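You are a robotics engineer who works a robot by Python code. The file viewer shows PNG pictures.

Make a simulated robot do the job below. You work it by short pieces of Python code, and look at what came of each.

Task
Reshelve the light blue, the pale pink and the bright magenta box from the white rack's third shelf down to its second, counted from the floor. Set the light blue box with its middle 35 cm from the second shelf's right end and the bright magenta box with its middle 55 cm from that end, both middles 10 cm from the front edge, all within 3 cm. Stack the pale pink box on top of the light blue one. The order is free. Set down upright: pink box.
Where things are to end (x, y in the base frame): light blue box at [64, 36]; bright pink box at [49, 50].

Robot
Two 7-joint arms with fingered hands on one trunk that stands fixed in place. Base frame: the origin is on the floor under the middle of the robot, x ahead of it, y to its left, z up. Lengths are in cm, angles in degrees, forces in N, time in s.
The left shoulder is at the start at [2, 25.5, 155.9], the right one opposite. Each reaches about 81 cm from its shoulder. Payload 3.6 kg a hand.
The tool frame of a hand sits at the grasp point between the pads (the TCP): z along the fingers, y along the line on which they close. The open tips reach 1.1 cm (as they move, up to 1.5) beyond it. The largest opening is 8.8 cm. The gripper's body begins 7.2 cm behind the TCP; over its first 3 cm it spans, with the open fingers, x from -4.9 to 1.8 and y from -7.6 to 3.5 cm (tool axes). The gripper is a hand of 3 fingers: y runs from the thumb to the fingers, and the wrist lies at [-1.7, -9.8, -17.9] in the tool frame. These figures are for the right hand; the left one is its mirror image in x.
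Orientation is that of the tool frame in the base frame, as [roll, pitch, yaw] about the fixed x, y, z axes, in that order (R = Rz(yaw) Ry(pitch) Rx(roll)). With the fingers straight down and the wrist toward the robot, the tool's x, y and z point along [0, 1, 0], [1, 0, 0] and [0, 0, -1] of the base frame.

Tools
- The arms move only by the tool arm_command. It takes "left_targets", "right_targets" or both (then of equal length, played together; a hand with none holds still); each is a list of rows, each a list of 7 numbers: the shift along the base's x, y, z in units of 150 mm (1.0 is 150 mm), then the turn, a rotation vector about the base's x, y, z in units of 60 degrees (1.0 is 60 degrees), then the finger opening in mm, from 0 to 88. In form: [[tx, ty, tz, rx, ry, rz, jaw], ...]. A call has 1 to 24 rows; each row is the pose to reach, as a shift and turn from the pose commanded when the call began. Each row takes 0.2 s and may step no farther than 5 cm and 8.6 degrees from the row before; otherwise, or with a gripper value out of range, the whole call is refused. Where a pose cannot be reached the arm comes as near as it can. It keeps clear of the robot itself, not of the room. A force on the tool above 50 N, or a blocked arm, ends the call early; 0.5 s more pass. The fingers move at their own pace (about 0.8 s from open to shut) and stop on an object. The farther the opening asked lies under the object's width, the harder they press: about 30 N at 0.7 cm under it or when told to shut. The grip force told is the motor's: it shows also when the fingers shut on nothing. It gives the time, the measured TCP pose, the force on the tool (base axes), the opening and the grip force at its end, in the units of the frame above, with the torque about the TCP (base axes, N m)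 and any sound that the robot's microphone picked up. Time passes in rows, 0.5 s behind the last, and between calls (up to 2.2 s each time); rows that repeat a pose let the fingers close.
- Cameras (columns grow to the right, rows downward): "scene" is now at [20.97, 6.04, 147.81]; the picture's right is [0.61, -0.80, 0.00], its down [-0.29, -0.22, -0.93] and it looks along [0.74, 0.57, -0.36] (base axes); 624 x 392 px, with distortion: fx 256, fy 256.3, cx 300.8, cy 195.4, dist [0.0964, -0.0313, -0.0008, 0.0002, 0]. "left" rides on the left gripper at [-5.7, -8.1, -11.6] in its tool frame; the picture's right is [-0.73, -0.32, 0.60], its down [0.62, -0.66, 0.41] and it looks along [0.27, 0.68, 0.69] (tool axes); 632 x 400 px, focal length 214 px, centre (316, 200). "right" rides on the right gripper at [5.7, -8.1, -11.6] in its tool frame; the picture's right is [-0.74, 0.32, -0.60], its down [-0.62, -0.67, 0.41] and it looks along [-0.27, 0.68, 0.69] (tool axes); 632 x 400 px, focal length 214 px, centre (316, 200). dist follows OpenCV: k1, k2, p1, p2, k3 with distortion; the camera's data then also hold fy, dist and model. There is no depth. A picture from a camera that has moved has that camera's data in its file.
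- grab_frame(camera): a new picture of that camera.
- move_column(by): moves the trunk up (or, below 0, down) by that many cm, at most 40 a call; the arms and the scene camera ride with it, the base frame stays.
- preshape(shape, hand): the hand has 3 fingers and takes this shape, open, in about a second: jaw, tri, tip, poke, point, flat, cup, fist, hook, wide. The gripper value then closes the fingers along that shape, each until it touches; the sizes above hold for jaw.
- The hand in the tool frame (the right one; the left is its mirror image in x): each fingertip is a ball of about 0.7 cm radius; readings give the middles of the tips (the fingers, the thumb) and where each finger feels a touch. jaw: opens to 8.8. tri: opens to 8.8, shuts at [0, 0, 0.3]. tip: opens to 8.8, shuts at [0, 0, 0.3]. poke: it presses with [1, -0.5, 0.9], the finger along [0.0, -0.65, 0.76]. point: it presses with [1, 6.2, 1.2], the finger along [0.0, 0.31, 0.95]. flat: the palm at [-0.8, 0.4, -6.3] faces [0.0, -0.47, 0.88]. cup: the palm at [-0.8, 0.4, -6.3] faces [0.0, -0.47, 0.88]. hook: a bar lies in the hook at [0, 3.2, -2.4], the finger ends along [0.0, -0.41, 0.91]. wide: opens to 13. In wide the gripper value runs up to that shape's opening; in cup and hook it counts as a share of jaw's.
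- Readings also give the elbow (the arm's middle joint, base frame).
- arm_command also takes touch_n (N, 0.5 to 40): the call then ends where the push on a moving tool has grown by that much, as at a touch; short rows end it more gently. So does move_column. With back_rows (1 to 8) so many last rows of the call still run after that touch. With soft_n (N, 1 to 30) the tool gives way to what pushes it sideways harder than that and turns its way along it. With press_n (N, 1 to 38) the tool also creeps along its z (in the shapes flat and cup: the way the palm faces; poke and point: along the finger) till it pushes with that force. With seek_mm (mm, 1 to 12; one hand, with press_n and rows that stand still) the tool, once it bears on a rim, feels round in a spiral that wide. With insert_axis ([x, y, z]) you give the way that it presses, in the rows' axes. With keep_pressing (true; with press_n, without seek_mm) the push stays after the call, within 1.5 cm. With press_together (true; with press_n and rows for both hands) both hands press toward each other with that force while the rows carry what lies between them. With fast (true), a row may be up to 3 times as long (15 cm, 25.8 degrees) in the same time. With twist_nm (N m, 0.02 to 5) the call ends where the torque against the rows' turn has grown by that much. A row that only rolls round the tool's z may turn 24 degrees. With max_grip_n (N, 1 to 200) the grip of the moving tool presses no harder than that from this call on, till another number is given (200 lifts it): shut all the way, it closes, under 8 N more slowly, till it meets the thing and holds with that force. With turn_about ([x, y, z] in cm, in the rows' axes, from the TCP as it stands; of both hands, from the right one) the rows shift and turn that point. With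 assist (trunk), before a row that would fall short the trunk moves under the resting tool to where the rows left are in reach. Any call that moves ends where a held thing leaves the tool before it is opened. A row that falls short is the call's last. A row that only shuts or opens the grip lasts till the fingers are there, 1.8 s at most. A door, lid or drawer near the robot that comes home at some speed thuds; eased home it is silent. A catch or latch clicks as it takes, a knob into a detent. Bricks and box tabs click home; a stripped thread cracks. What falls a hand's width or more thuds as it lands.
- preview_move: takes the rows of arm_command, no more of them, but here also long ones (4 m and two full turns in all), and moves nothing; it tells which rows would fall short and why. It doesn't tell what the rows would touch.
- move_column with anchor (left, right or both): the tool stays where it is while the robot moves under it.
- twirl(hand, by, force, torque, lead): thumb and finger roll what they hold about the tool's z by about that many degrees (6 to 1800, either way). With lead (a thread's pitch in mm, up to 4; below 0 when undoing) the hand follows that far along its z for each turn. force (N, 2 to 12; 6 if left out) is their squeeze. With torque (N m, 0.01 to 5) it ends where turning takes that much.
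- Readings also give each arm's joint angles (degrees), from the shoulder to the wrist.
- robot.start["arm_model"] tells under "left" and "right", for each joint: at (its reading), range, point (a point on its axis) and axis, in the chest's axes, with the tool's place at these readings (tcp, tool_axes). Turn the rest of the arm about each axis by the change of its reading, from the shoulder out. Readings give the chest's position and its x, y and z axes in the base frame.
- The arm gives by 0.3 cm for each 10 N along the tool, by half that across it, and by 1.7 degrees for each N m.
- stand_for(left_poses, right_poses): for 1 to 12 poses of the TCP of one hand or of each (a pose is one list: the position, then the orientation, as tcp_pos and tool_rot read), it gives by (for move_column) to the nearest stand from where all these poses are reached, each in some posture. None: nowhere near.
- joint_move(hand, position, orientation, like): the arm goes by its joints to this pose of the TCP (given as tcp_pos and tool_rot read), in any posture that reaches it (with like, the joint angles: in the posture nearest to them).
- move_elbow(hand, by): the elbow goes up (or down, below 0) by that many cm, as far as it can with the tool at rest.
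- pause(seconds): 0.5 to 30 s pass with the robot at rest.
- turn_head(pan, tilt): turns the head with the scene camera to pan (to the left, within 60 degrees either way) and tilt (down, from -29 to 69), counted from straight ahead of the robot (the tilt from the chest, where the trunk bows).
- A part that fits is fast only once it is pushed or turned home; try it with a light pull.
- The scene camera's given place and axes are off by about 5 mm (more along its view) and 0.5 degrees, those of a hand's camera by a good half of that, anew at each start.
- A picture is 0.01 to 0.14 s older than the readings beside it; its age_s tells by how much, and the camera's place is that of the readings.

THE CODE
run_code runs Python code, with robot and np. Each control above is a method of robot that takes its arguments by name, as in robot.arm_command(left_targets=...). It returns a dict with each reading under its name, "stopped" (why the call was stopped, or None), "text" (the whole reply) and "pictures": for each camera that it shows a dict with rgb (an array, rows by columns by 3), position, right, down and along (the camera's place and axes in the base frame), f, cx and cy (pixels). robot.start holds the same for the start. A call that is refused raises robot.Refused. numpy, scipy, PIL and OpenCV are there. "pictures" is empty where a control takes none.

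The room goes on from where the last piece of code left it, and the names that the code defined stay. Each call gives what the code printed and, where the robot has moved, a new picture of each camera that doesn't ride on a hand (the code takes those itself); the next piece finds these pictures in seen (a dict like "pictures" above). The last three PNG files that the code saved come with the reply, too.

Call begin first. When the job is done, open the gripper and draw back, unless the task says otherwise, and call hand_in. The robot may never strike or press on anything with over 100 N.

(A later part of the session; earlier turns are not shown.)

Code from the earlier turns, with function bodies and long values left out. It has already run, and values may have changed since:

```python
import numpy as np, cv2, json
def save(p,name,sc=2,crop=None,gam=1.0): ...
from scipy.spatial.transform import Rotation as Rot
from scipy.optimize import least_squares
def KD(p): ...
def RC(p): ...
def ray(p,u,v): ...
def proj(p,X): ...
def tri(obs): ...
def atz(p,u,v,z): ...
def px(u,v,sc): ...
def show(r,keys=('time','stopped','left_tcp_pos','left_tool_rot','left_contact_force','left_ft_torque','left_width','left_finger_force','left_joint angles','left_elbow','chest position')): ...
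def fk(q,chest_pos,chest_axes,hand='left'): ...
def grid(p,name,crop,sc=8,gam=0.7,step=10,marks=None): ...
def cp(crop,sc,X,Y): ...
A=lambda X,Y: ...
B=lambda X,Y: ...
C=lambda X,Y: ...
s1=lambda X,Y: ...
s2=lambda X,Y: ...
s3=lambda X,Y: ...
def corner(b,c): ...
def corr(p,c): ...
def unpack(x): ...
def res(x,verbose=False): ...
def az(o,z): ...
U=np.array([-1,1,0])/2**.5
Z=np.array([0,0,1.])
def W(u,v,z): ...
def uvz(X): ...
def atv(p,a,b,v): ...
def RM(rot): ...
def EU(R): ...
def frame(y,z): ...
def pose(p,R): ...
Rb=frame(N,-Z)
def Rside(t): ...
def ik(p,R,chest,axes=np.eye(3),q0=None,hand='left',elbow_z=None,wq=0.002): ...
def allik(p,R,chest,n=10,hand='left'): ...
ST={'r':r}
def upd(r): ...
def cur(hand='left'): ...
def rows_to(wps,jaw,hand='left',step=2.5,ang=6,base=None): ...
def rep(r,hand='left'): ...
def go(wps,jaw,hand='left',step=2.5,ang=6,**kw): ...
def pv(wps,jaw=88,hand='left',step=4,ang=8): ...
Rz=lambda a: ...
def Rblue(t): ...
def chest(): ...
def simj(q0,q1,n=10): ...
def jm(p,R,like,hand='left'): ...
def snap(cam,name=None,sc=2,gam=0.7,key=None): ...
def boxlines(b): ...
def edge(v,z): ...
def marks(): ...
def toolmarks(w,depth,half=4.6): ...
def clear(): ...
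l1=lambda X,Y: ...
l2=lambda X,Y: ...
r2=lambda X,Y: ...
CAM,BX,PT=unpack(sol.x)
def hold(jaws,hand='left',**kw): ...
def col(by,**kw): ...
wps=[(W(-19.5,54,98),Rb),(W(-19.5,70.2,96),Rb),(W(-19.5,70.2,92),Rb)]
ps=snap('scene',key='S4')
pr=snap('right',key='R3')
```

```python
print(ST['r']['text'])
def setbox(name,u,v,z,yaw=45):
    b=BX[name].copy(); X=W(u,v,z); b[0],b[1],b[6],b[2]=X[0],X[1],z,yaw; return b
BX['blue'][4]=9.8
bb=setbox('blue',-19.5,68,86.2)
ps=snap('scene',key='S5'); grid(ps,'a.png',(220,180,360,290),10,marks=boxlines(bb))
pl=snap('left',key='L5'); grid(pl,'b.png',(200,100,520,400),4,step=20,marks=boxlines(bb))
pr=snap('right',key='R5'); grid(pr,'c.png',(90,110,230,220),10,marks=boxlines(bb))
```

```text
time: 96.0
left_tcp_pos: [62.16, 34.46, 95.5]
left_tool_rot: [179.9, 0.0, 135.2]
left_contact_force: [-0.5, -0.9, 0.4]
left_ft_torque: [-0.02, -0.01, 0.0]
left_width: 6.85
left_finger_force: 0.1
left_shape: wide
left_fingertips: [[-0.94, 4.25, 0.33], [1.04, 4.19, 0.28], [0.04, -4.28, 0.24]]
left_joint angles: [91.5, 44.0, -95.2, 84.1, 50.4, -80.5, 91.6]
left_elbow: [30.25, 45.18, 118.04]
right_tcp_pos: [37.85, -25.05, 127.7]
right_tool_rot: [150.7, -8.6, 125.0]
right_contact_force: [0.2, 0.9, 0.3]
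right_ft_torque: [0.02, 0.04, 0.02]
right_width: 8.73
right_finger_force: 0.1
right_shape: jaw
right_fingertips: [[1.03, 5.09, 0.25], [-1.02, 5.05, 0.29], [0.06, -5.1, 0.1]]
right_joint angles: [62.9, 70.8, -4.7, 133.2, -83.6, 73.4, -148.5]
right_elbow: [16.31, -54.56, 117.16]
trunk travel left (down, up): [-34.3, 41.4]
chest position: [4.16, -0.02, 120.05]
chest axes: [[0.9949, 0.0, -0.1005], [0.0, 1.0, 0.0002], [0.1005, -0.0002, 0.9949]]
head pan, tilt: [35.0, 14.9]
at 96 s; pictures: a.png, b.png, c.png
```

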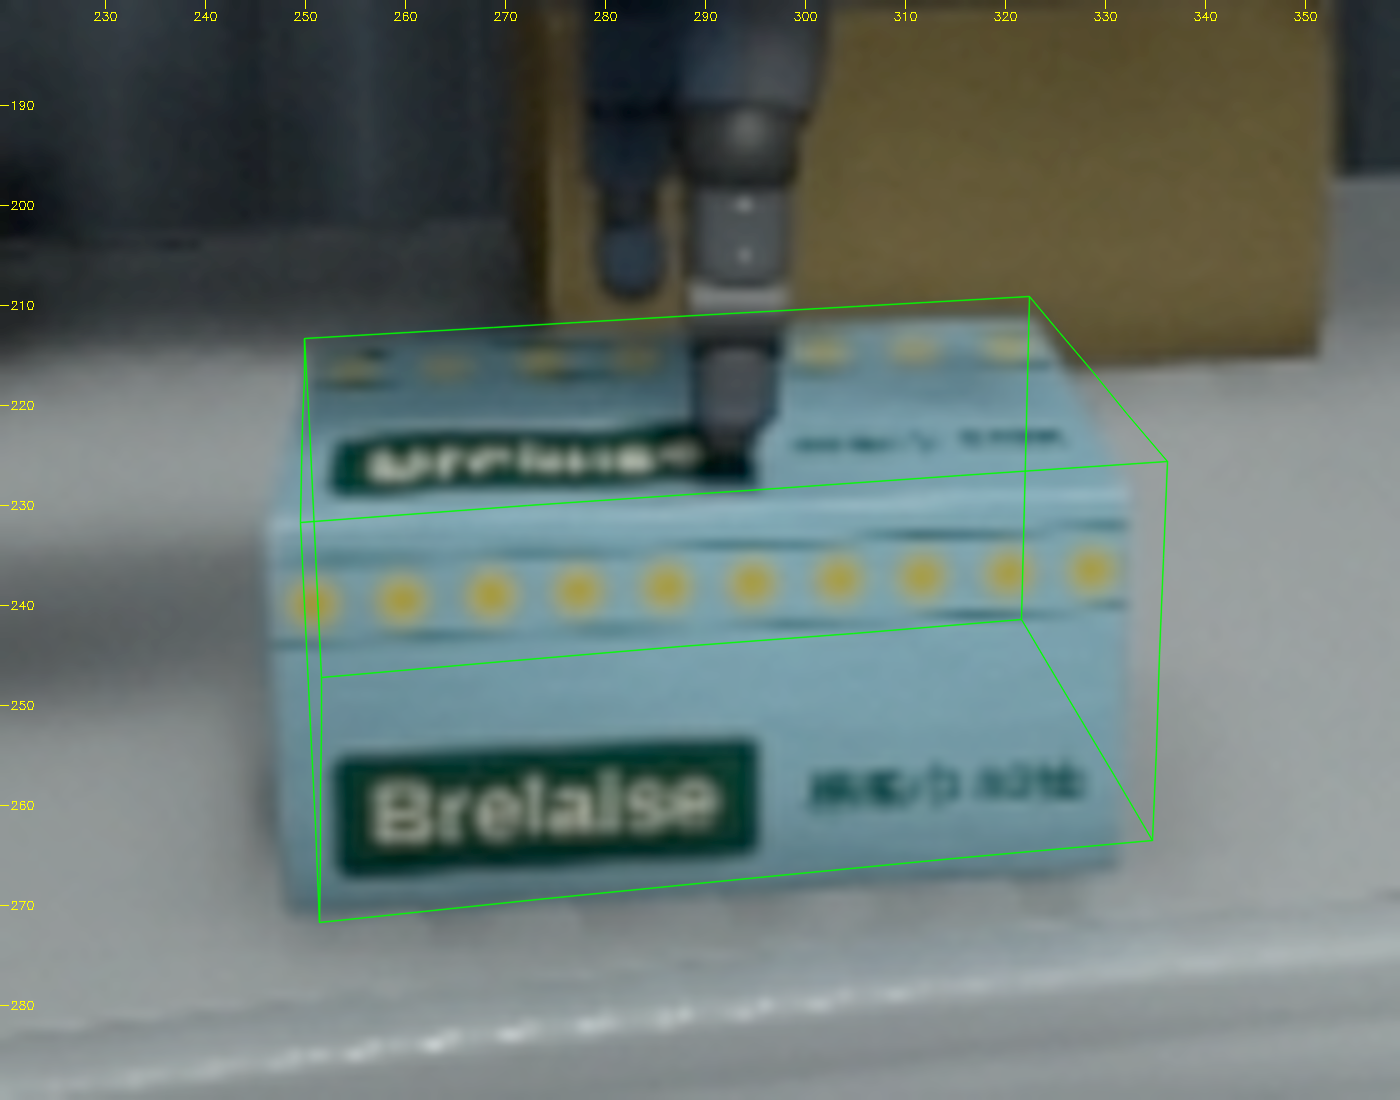

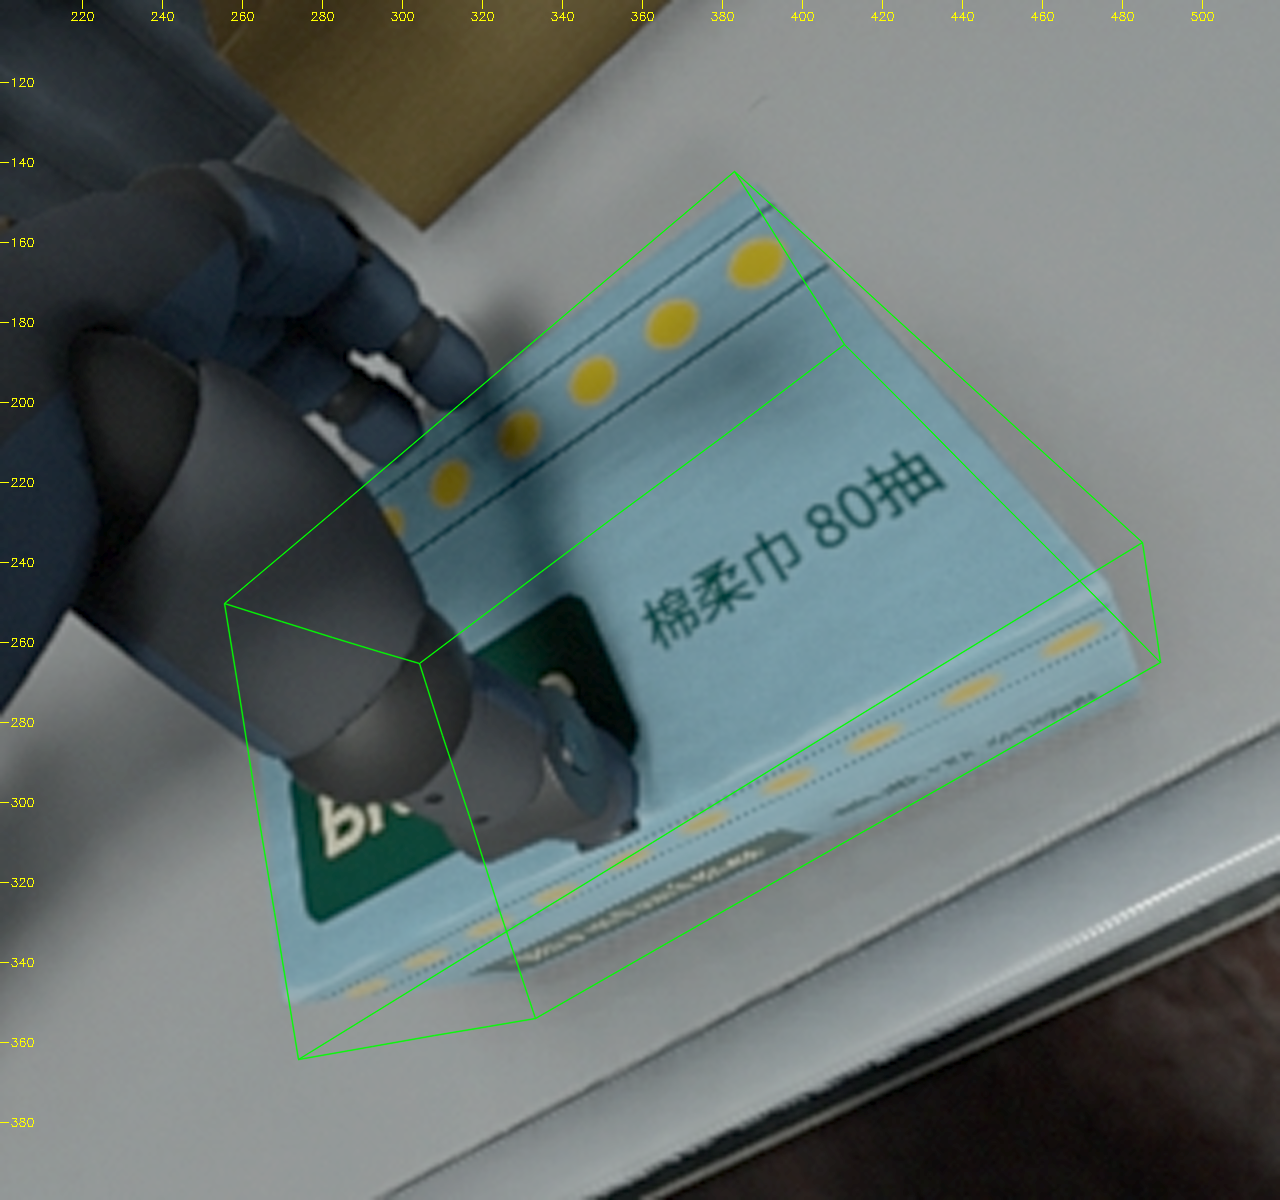

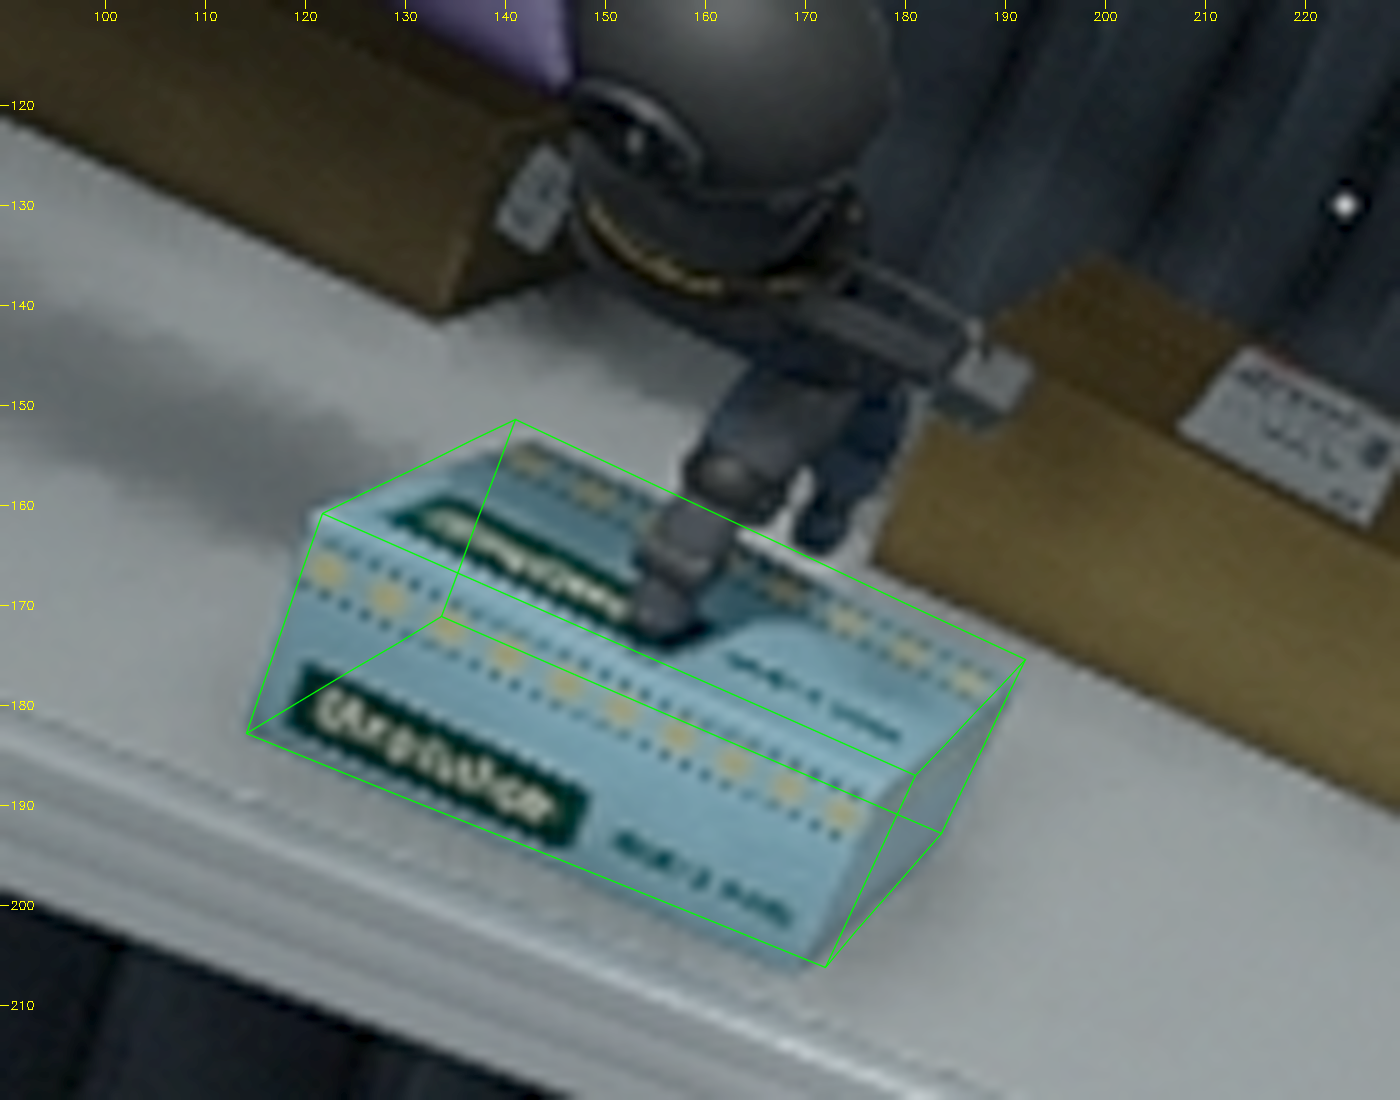

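```python
def fitbox(b0,obs,free=(0,1,2,6),verbose=True):
    free=list(free)
    def f(x):
        b=b0.copy(); b[free]=x
        return np.concatenate([proj(p,corner(b,c))[0]-[a,bb] for p,c,a,bb in obs])
    so=least_squares(f,b0[free],loss='soft_l1'); b=b0.copy(); b[free]=so.x
    if verbose: print('uvz',uvz([b[0],b[1],b[6]]),'xy',b[:2],'yaw,w,d,h',b[2:6],'rms',np.sqrt(np.mean(so.fun**2)).round(2))
    return b
def ob(p,crop,sc,d): return [(p,c,*cp(crop,sc,*xy)) for c,xy in d.items()]
o=ob(ps,(220,180),10,dict(flt=(270,522),frt=(1130,490),flb=(285,915),frb=(1115,868),blt=(308,340),brt=(1035,316)))+\
  ob(pl,(200,100),4,dict(brt=(750,182),frt=(1110,582),flt=(286,1000),frb=(1138,692)))+\
  ob(pr,(90,110),10,dict(flt=(312,513),blt=(528,440),brt=(1005,680),frb=(803,972),flb=(250,733)))
b2=fitbox(bb,o,free=range(7))
```

```text
uvz [-19.29  68.49  85.68] xy [62.07 34.79] yaw,w,d,h [40.77 15.89  9.83  7.87] rms 0.65
at 96 s; pictures: none, as the robot has not moved
```

```python
r=hold([100,130,130,130])
Rg=Rz(-4)@Rb
r=go([(W(-19.3,68.15,95),Rg),(W(-19.3,68.15,91.7),Rg)],130,step=0.7,touch_n=4)
r=hold([120,112,106,100,95,90,90,90,90],max_grip_n=9)
pl=snap('left'); grid(pl,'b.png',(200,60,520,400),3,step=20,marks=boxlines(b2))
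```

```text
t 97.9 stop None uvz [-19.59  68.32  95.5 ] rot [179.9, 0.0, 135.2] F [0.4, 0.0, -0.1] T [0.01, 0.05, 0.01] w 12.95 g 0.0
   q [91.5, 44.0, -95.2, 84.1, 50.4, -80.5, 91.6] elbow [ 10.56  53.34 118.04] chest [4.16, -0.02, 120.05]
   ! left joints allow a turn about the tool's z of: [120.0, -70.0]
   tips [[-0.99, 7.22, -1.14], [1.0, 7.21, -1.13], [-0.05, -7.06, -1.26]]
t 99.8 stop None uvz [-19.24  68.1   91.88] rot [-179.8, 0.0, 130.9] F [0.2, -0.6, 0.5] T [-0.04, -0.01, -0.02] w 12.95 g 0.1
   q [87.3, 44.7, -95.8, 84.0, 47.4, -74.9, 90.4] elbow [ 11.11  53.04 116.14] chest [4.16, -0.02, 120.05]
   ! left joints allow a turn about the tool's z of: [120.0, -70.0]
t 102.8 stop None uvz [-19.22  68.24  91.89] rot [-179.9, 0.1, 130.9] F [1.0, 1.2, 2.5] T [0.05, -0.06, 0.0] w 10.42 g 8.8
   q [87.5, 44.8, -95.7, 84.0, 47.3, -74.9, 90.2] elbow [ 11.14  53.08 116.44] chest [4.14, -0.01, 120.05]
   ! left_touch: [[-1.0, 5.09, -1.48], [1.02, 5.02, -1.45], [0.01, -4.78, -1.49]]
   ! left joints allow a turn about the tool's z of: [120.0, -70.0]
   tips [[-1.02, 5.81, -0.1], [1.02, 5.81, -0.08], [0.03, -5.63, -0.2]]
at 103 s; pictures: scene, b.png
```

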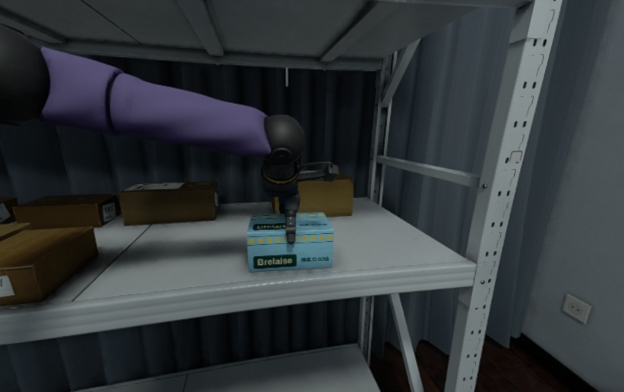

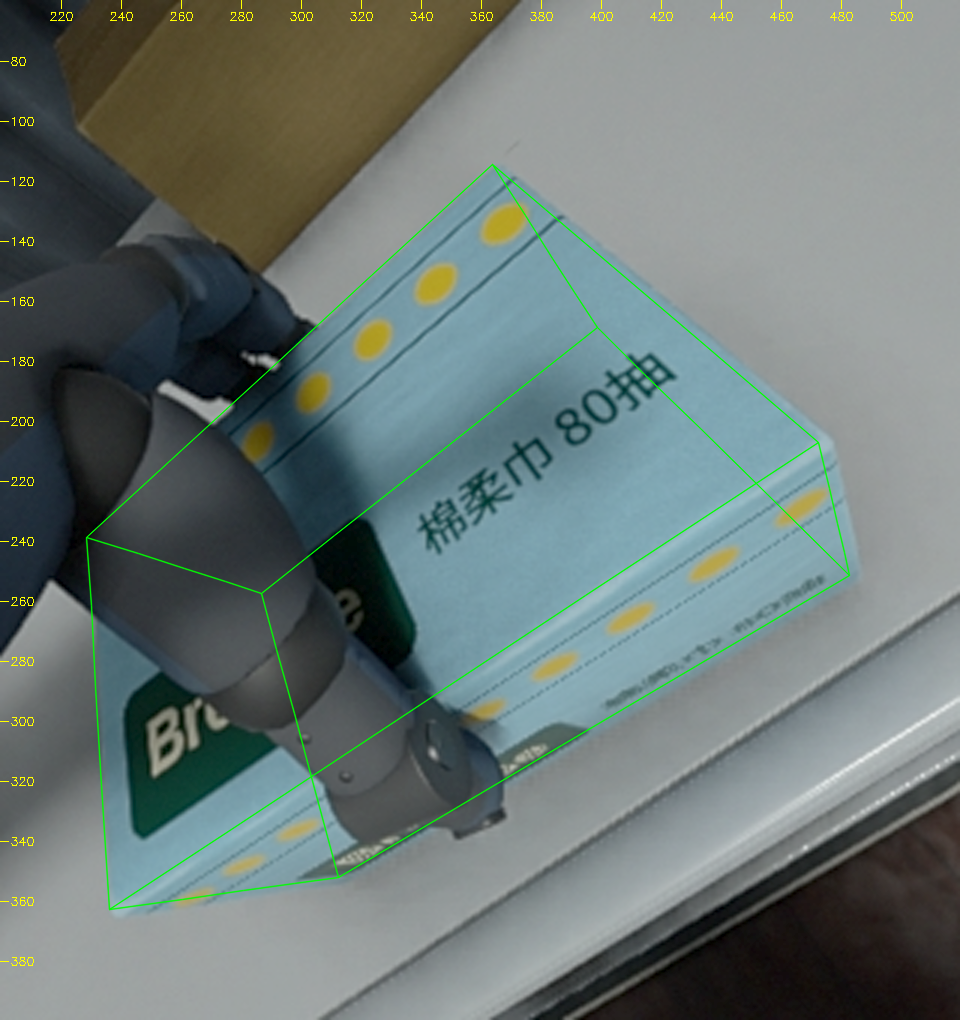

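```python
r=go([(W(-19.45,70.25,91.9),Rb)],90,step=0.25)
r=hold([100,106,112,120,130,130])
r=go([(W(-19.45,70.0,97),Rb)],130,step=0.7)
ps=snap('scene'); pl=snap('left')
b3=b2.copy(); X=W(-19.45,70.3,85.7); b3[0],b3[1],b3[2]=X[0],X[1],45
grid(ps,'a.png',(220,180,360,290),8,marks=boxlines(b3)); grid(pl,'b.png',(200,100,520,400),3,step=20,marks=boxlines(b3))
```

```text
t 104.9 stop None uvz [-19.55  69.94  91.85] rot [-179.9, 0.2, 134.6] F [-2.1, -2.1, 5.2] T [-0.04, -0.06, -0.01] w 10.27 g 9.0
   q [87.1, 42.2, -94.8, 77.5, 48.1, -74.9, 89.9] elbow [  9.52  52.96 115.8 ] chest [4.08, -0.02, 120.23]
   ! left_touch: [[-1.02, 5.11, -1.51], [0.93, 5.04, -1.46], [-0.09, -5.01, -1.54]]
   ! left joints allow a turn about the tool's z of: [110.0, -60.0]
t 108.0 stop None uvz [-19.56  69.95  91.88] rot [-179.9, 0.3, 134.9] F [0.7, 0.7, 1.2] T [-0.01, 0.0, -0.04] w 12.87 g 0.0
   q [87.1, 42.2, -94.7, 77.7, 48.1, -75.2, 90.0] elbow [  9.52  52.96 115.8 ] chest [4.13, -0.04, 120.0]
   ! left joints allow a turn about the tool's z of: [110.0, -60.0]
   tips [[-0.97, 7.19, -1.14], [1.01, 7.13, -1.11], [0.02, -7.12, -1.22]]
t 110.1 stop None uvz [-19.38  70.27  96.9 ] rot [-180.0, -0.3, 134.9] F [0.1, 0.2, -0.1] T [-0.02, 0.01, -0.01] w 12.87 g 0.1
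   q [91.2, 43.7, -92.2, 80.1, 50.4, -80.5, 86.5] elbow [ 10.47  53.25 118.3 ] chest [4.13, -0.04, 120.0]
   ! left joints allow a turn about the tool's z of: [110.0, -60.0]
at 110 s; pictures: scene, a.png, b.png
```

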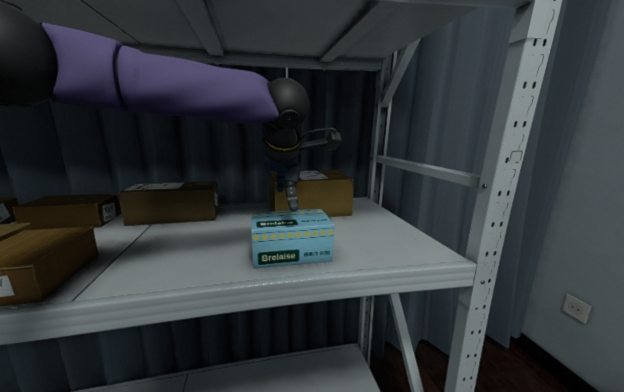

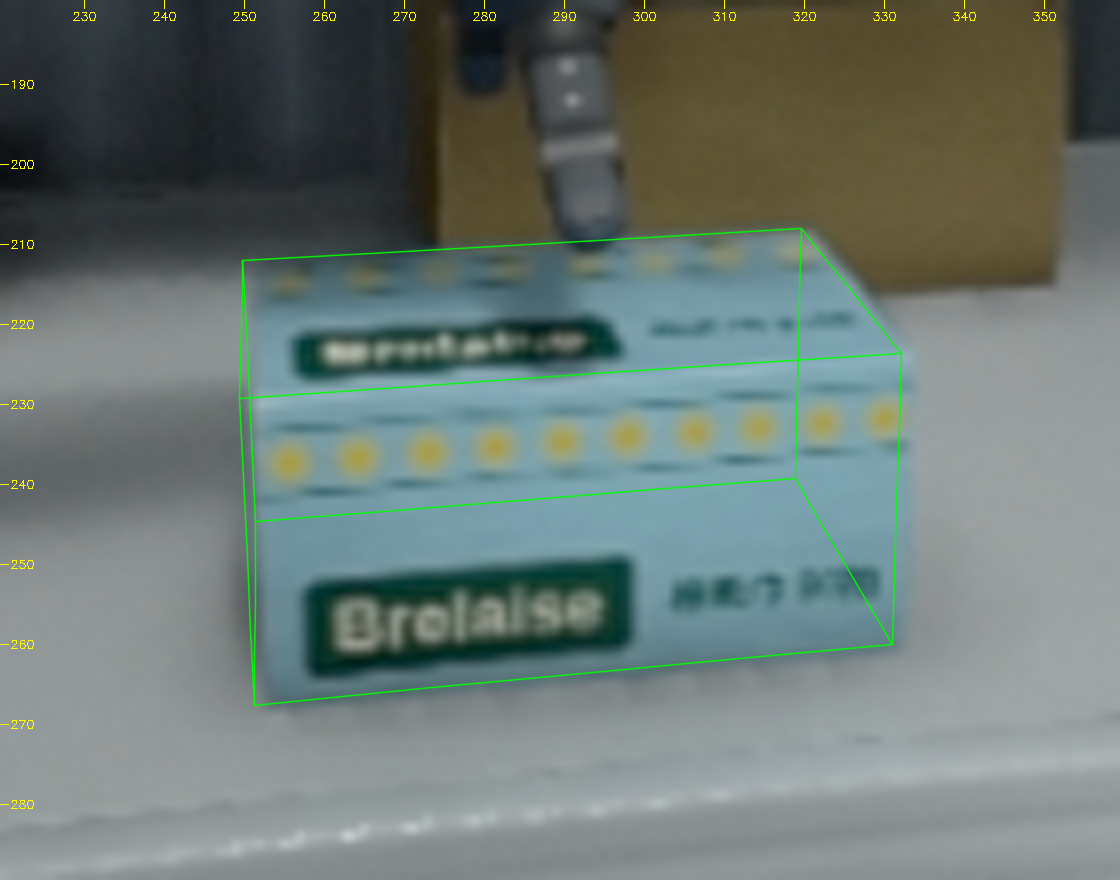

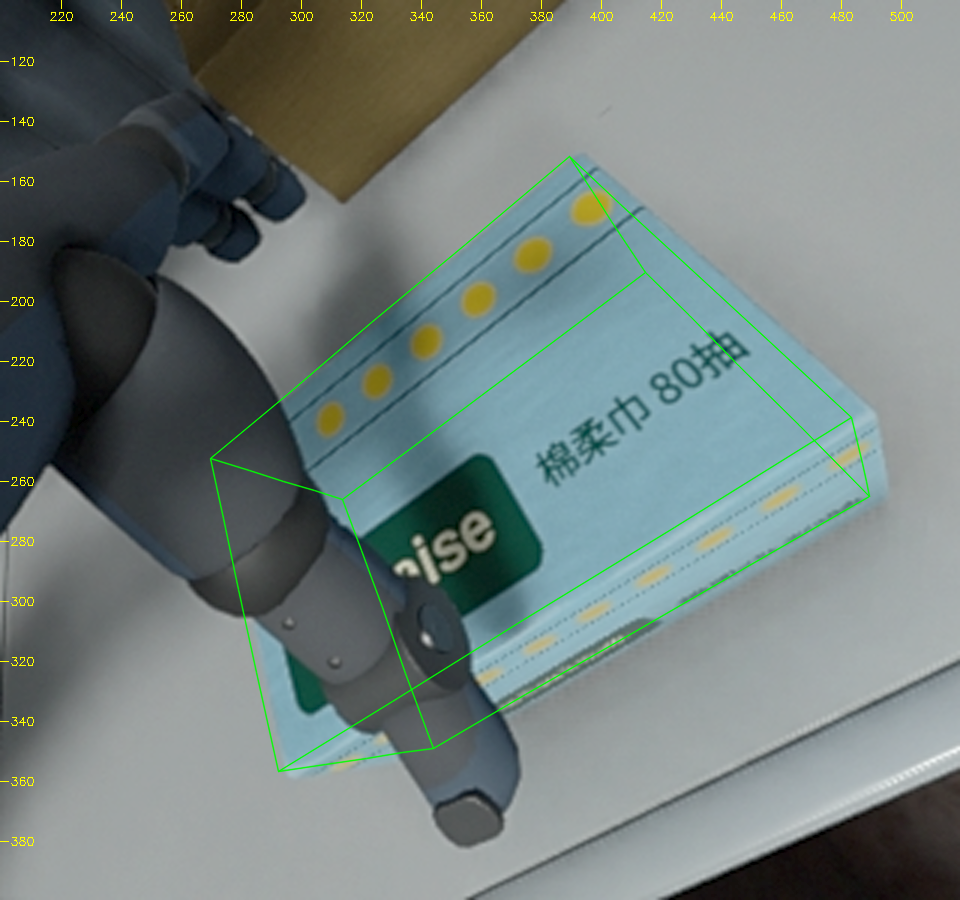

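```python
BLUE=b3.copy(); X=W(-19.7,70.15,85.7); BLUE[0],BLUE[1]=X[0],X[1]
r=go([(W(-19.5,56,99),Rb),(W(-19,47,103),Rb)],130,step=2); clear()
def Rtop(t,yaw=0,lean=0):
    # y toward -U, fingers tilted t toward -U, lean toward the shelf's back
    c,s_=np.cos(np.radians(t)),np.sin(np.radians(t)); R=frame(-U*c+Z*s_,-Z*c-U*s_)
    R=Rot.from_rotvec(-U*np.radians(lean)).as_matrix()@R
    return Rz(yaw)@R
print(uvz(Rtop(12,0,10)[:,2]))
pv([(W(-10,46,106),Rtop(12))],jaw=130)
```

```text
t 113.2 stop None uvz [-19.05  46.85 103.03] rot [179.9, 0.0, 135.2] F [-0.7, 0.5, 0.2] T [0.02, 0.01, 0.0] w 12.87 g 0.1
   q [105.7, 37.4, -98.9, 121.8, 65.8, -106.6, 126.1] elbow [  7.42  52.28 124.02] chest [4.16, -0.08, 119.84]
   ! left joints allow a turn about the tool's z of: [280.0, -80.0]
wrist [-17.36  36.76 120.88] forearm axis to beams [42.2  9.3 38.4]
[-0.21  0.17 -0.96]
12 every row is in reach
left fingertips at the last pose, as now bent (base frame): [[43.8, 20.1, 108.5], [45.2, 21.5, 108.5], [34.6, 30.7, 105.6]]
at 113 s; pictures: scene
```

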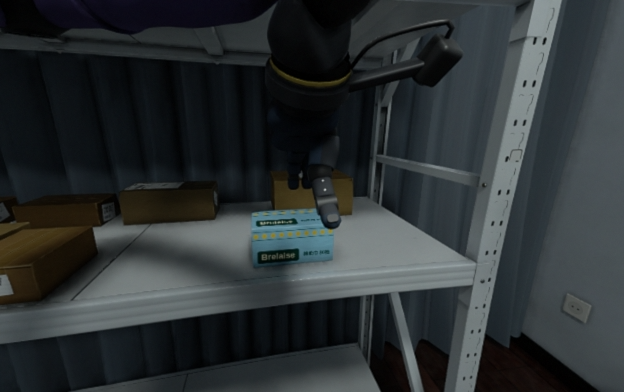

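```python
r=col(14); r=col(14)
pv([(W(-8,46,140),Rtop(12)),(W(-0.3,48,144),Rtop(12)),(W(-0.3,66.8,144),Rtop(12)),(W(-0.3,66.8,141),Rtop(12))],jaw=130)
```

```text
t 115.4 stop None uvz [-19.08  46.92 116.88] rot [179.9, -0.1, 135.2] F [-0.5, 0.2, -0.1] T [0.01, -0.04, 0.0] w 12.87 g 0.2
   q [86.3, 36.2, -81.6, 115.6, 54.7, -115.4, 114.7] elbow [  8.32  50.6  131.86] chest [1.39, -0.04, 133.83]
   axes [0.9995, 0.0, -0.0321] right [37.92, -24.97, 141.54]
wrist [-17.32  36.81 134.94] forearm axis to beams [35.   9.4 46.5]
t 117.6 stop None uvz [-18.99  46.91 130.95] rot [179.9, 0.0, 135.2] F [0.6, 0.1, -0.1] T [0.02, -0.01, 0.02] w 12.87 g 0.1
   q [82.9, 35.4, -79.3, 113.4, 52.5, -115.7, 112.0] elbow [  8.53  49.85 145.22] chest [0.46, -0.0, 147.87]
   axes [1.0, 0.0, -0.0066] right [37.88, -25.26, 155.57]
wrist [-17.31  36.86 148.98] forearm axis to beams [22.8 14.7 59.6]
21 every row is in reach
left fingertips at the last pose, as now bent (base frame): [[51.6, 41.5, 143.6], [53.0, 43.0, 143.6], [42.4, 52.2, 140.7]]
at 118 s; pictures: scene
```

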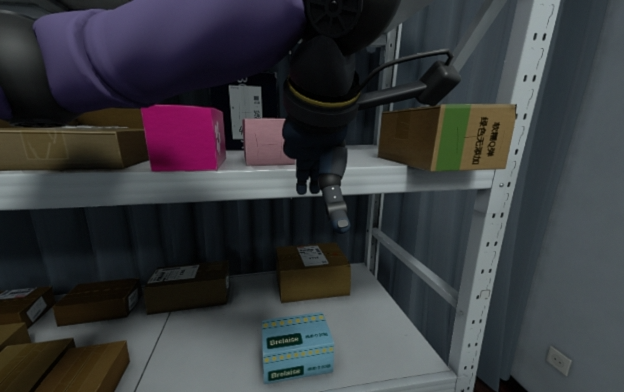

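```python
r=go([(W(-8,46,140),Rtop(12)),(W(-0.3,52,144),Rtop(12))],130); clear()
r=upd(robot.turn_head(pan=50,tilt=0))
pl=snap('left',key='L6'); ps=snap('scene',key='S6')
mk=boxlines(BX['mag'])+boxlines(BX['pink'])
grid(pl,'a.png',(0,0,632,400),3,step=20,marks=mk); grid(ps,'b.png',(100,60,450,260),5,step=20,marks=mk)
```

```text
t 122.8 stop None uvz [ -0.11  52.28 143.96] rot [168.3, -0.1, 45.1] F [0.1, -0.8, -0.1] T [-0.01, -0.02, 0.02] w 12.87 g 0.0
   q [85.3, 93.0, -62.7, 117.4, 116.5, -63.1, -19.6] elbow [ 37.8   42.61 149.79] chest [0.29, 0.05, 148.11]
   ! left joints allow a turn about the tool's z of: [160.0, -180.0]
wrist [ 13.2   53.53 159.67] forearm axis to beams [ 8.6 22.9 65.6]
at 124 s; pictures: scene, a.png, b.png
```

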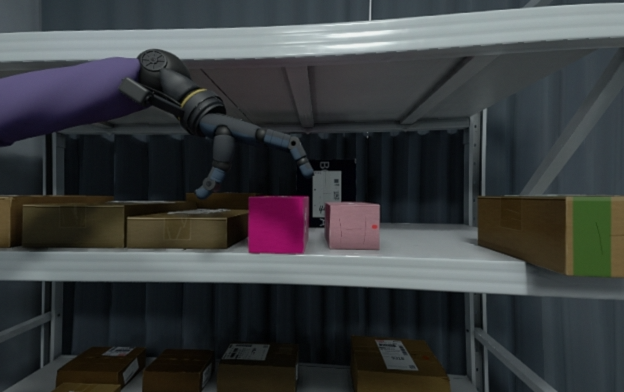

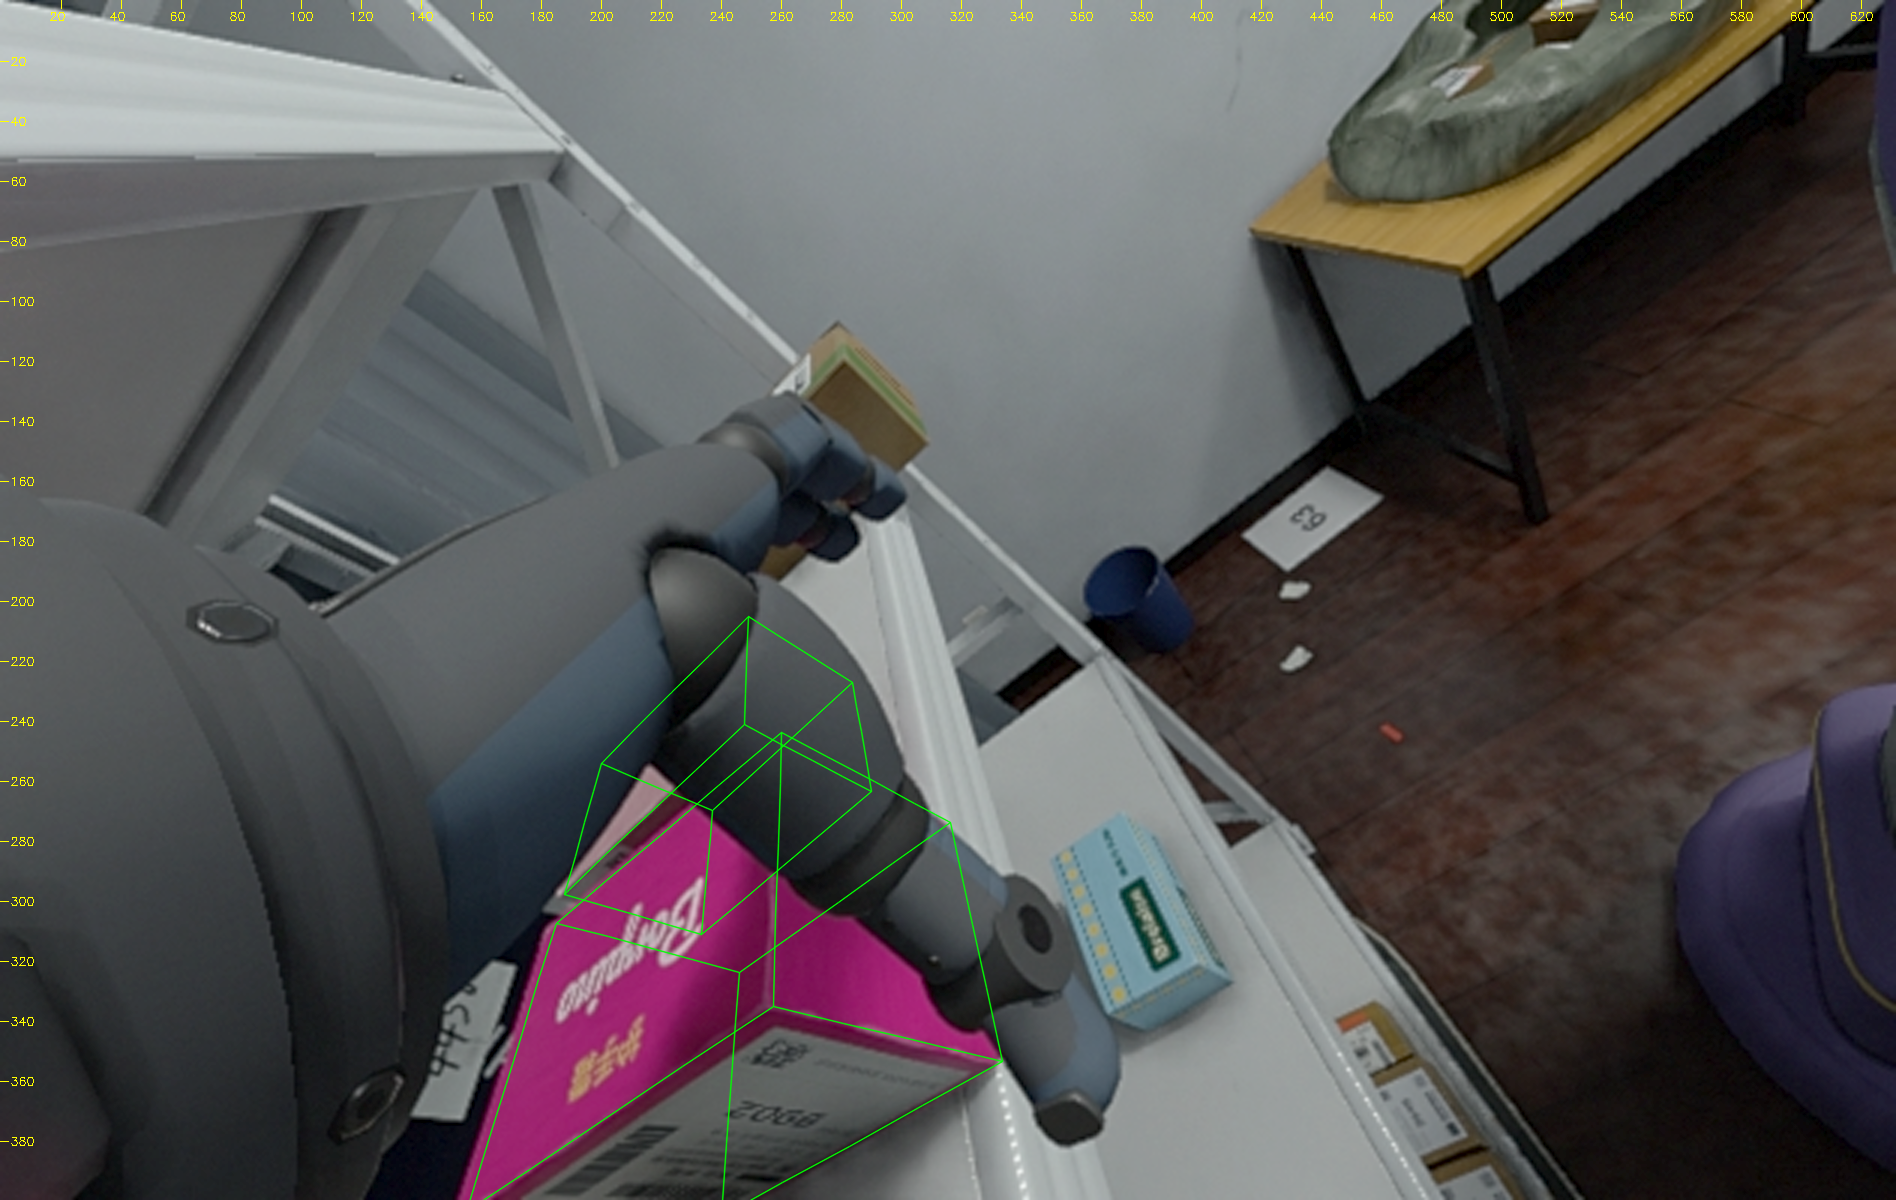

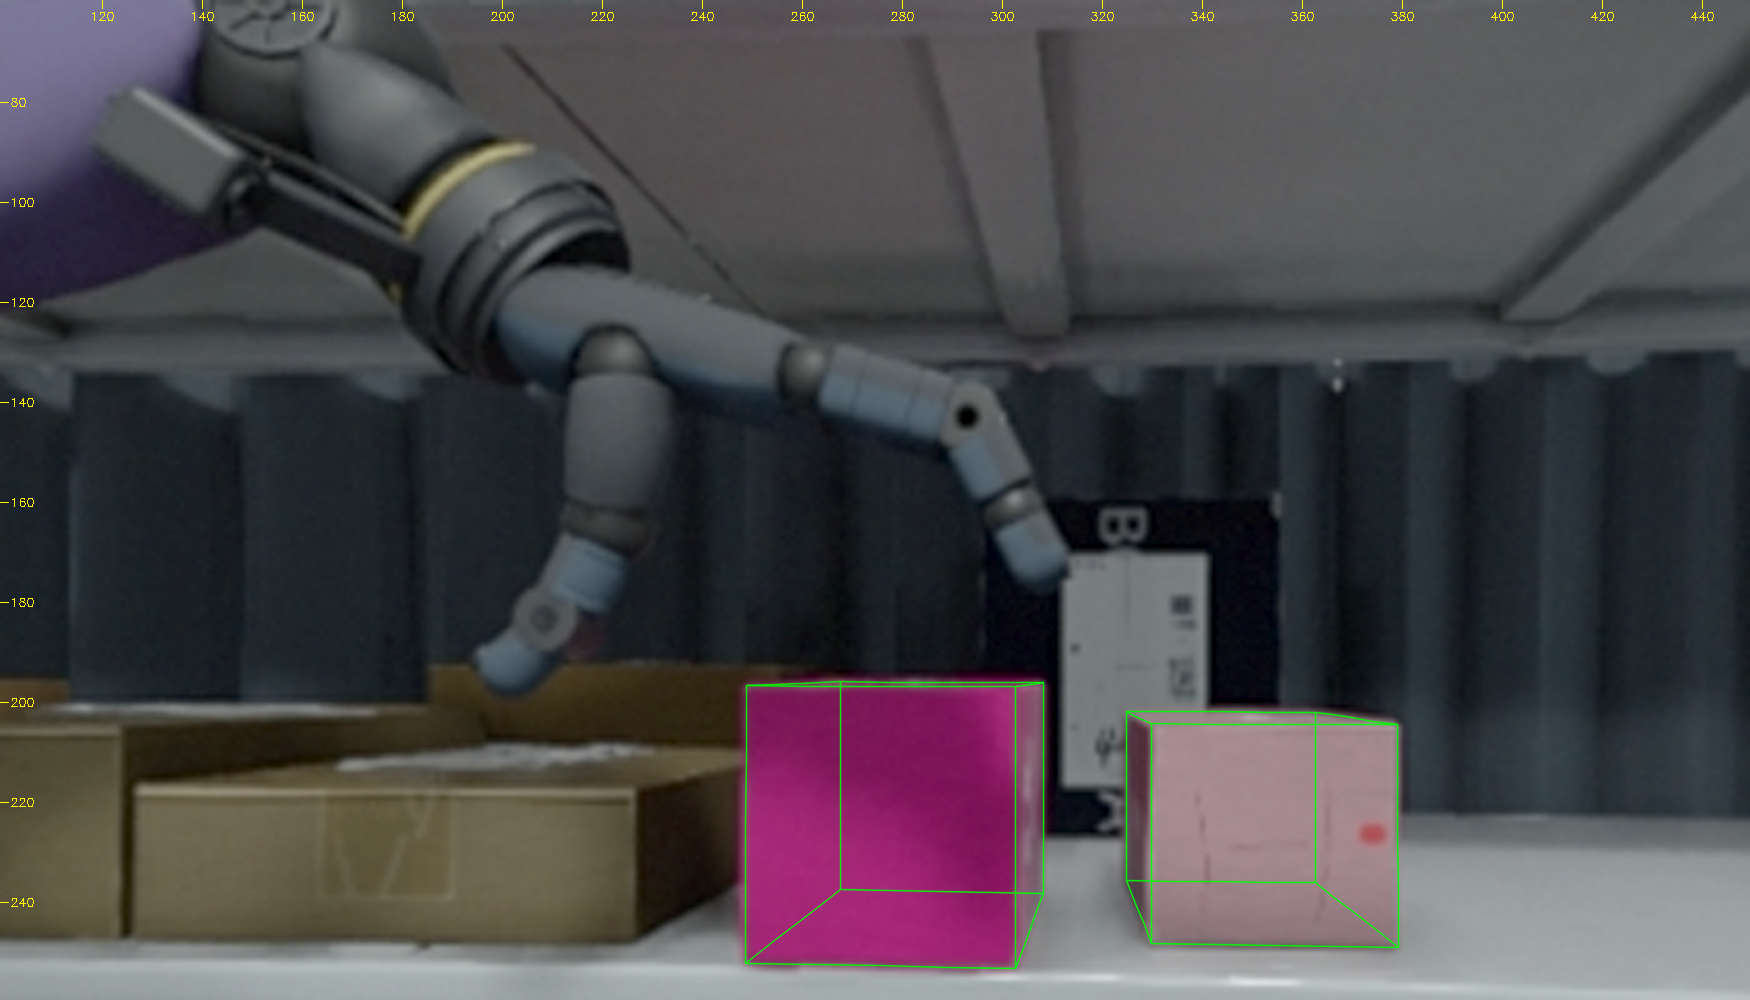

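```python
Rm=Rtop(12,-0.5)
r=go([(W(-0.6,54,143),Rm),(W(-0.6,60,143),Rm)],130,step=1,touch_n=4); clear()
if not r['stopped']:
    r=go([(W(-0.6,66.8,143),Rm)],130,step=1,touch_n=4); clear()
pl=snap('left',key='L7'); ps=snap('scene',key='S7')
grid(pl,'a.png',(100,100,560,400),4,step=20,marks=mk); grid(ps,'b.png',(140,60,400,260),6,step=20,marks=mk)
```

```text
t 127.7 stop None uvz [ -0.76  59.91 143.07] rot [167.7, 0.1, 44.7] F [0.1, 0.2, 0.9] T [0.02, 0.02, 0.02] w 12.87 g 0.0
   q [83.0, 85.2, -63.0, 99.2, 118.0, -66.8, -32.0] elbow [ 34.09  45.15 149.14] chest [0.33, 0.06, 148.11]
   ! left joints allow a turn about the tool's z of: [140.0, -200.0]
wrist [ 12.69  61.29 158.68] forearm axis to beams [ 6.8 20.  64.3]
t 131.0 stop None uvz [ -0.58  66.55 142.91] rot [168.1, 0.3, 44.5] F [0.0, -0.4, 0.0] T [-0.02, 0.04, -0.02] w 12.87 g 0.0
   q [84.1, 76.4, -62.8, 79.3, 117.4, -74.1, -42.4] elbow [ 30.34  47.54 148.98] chest [0.39, 0.05, 148.35]
   ! left joints allow a turn about the tool's z of: [60.0, -210.0]
wrist [ 12.71  68.18 158.58] forearm axis to beams [ 6.9 18.2 63.6]
at 131 s; pictures: scene, a.png, b.png
```

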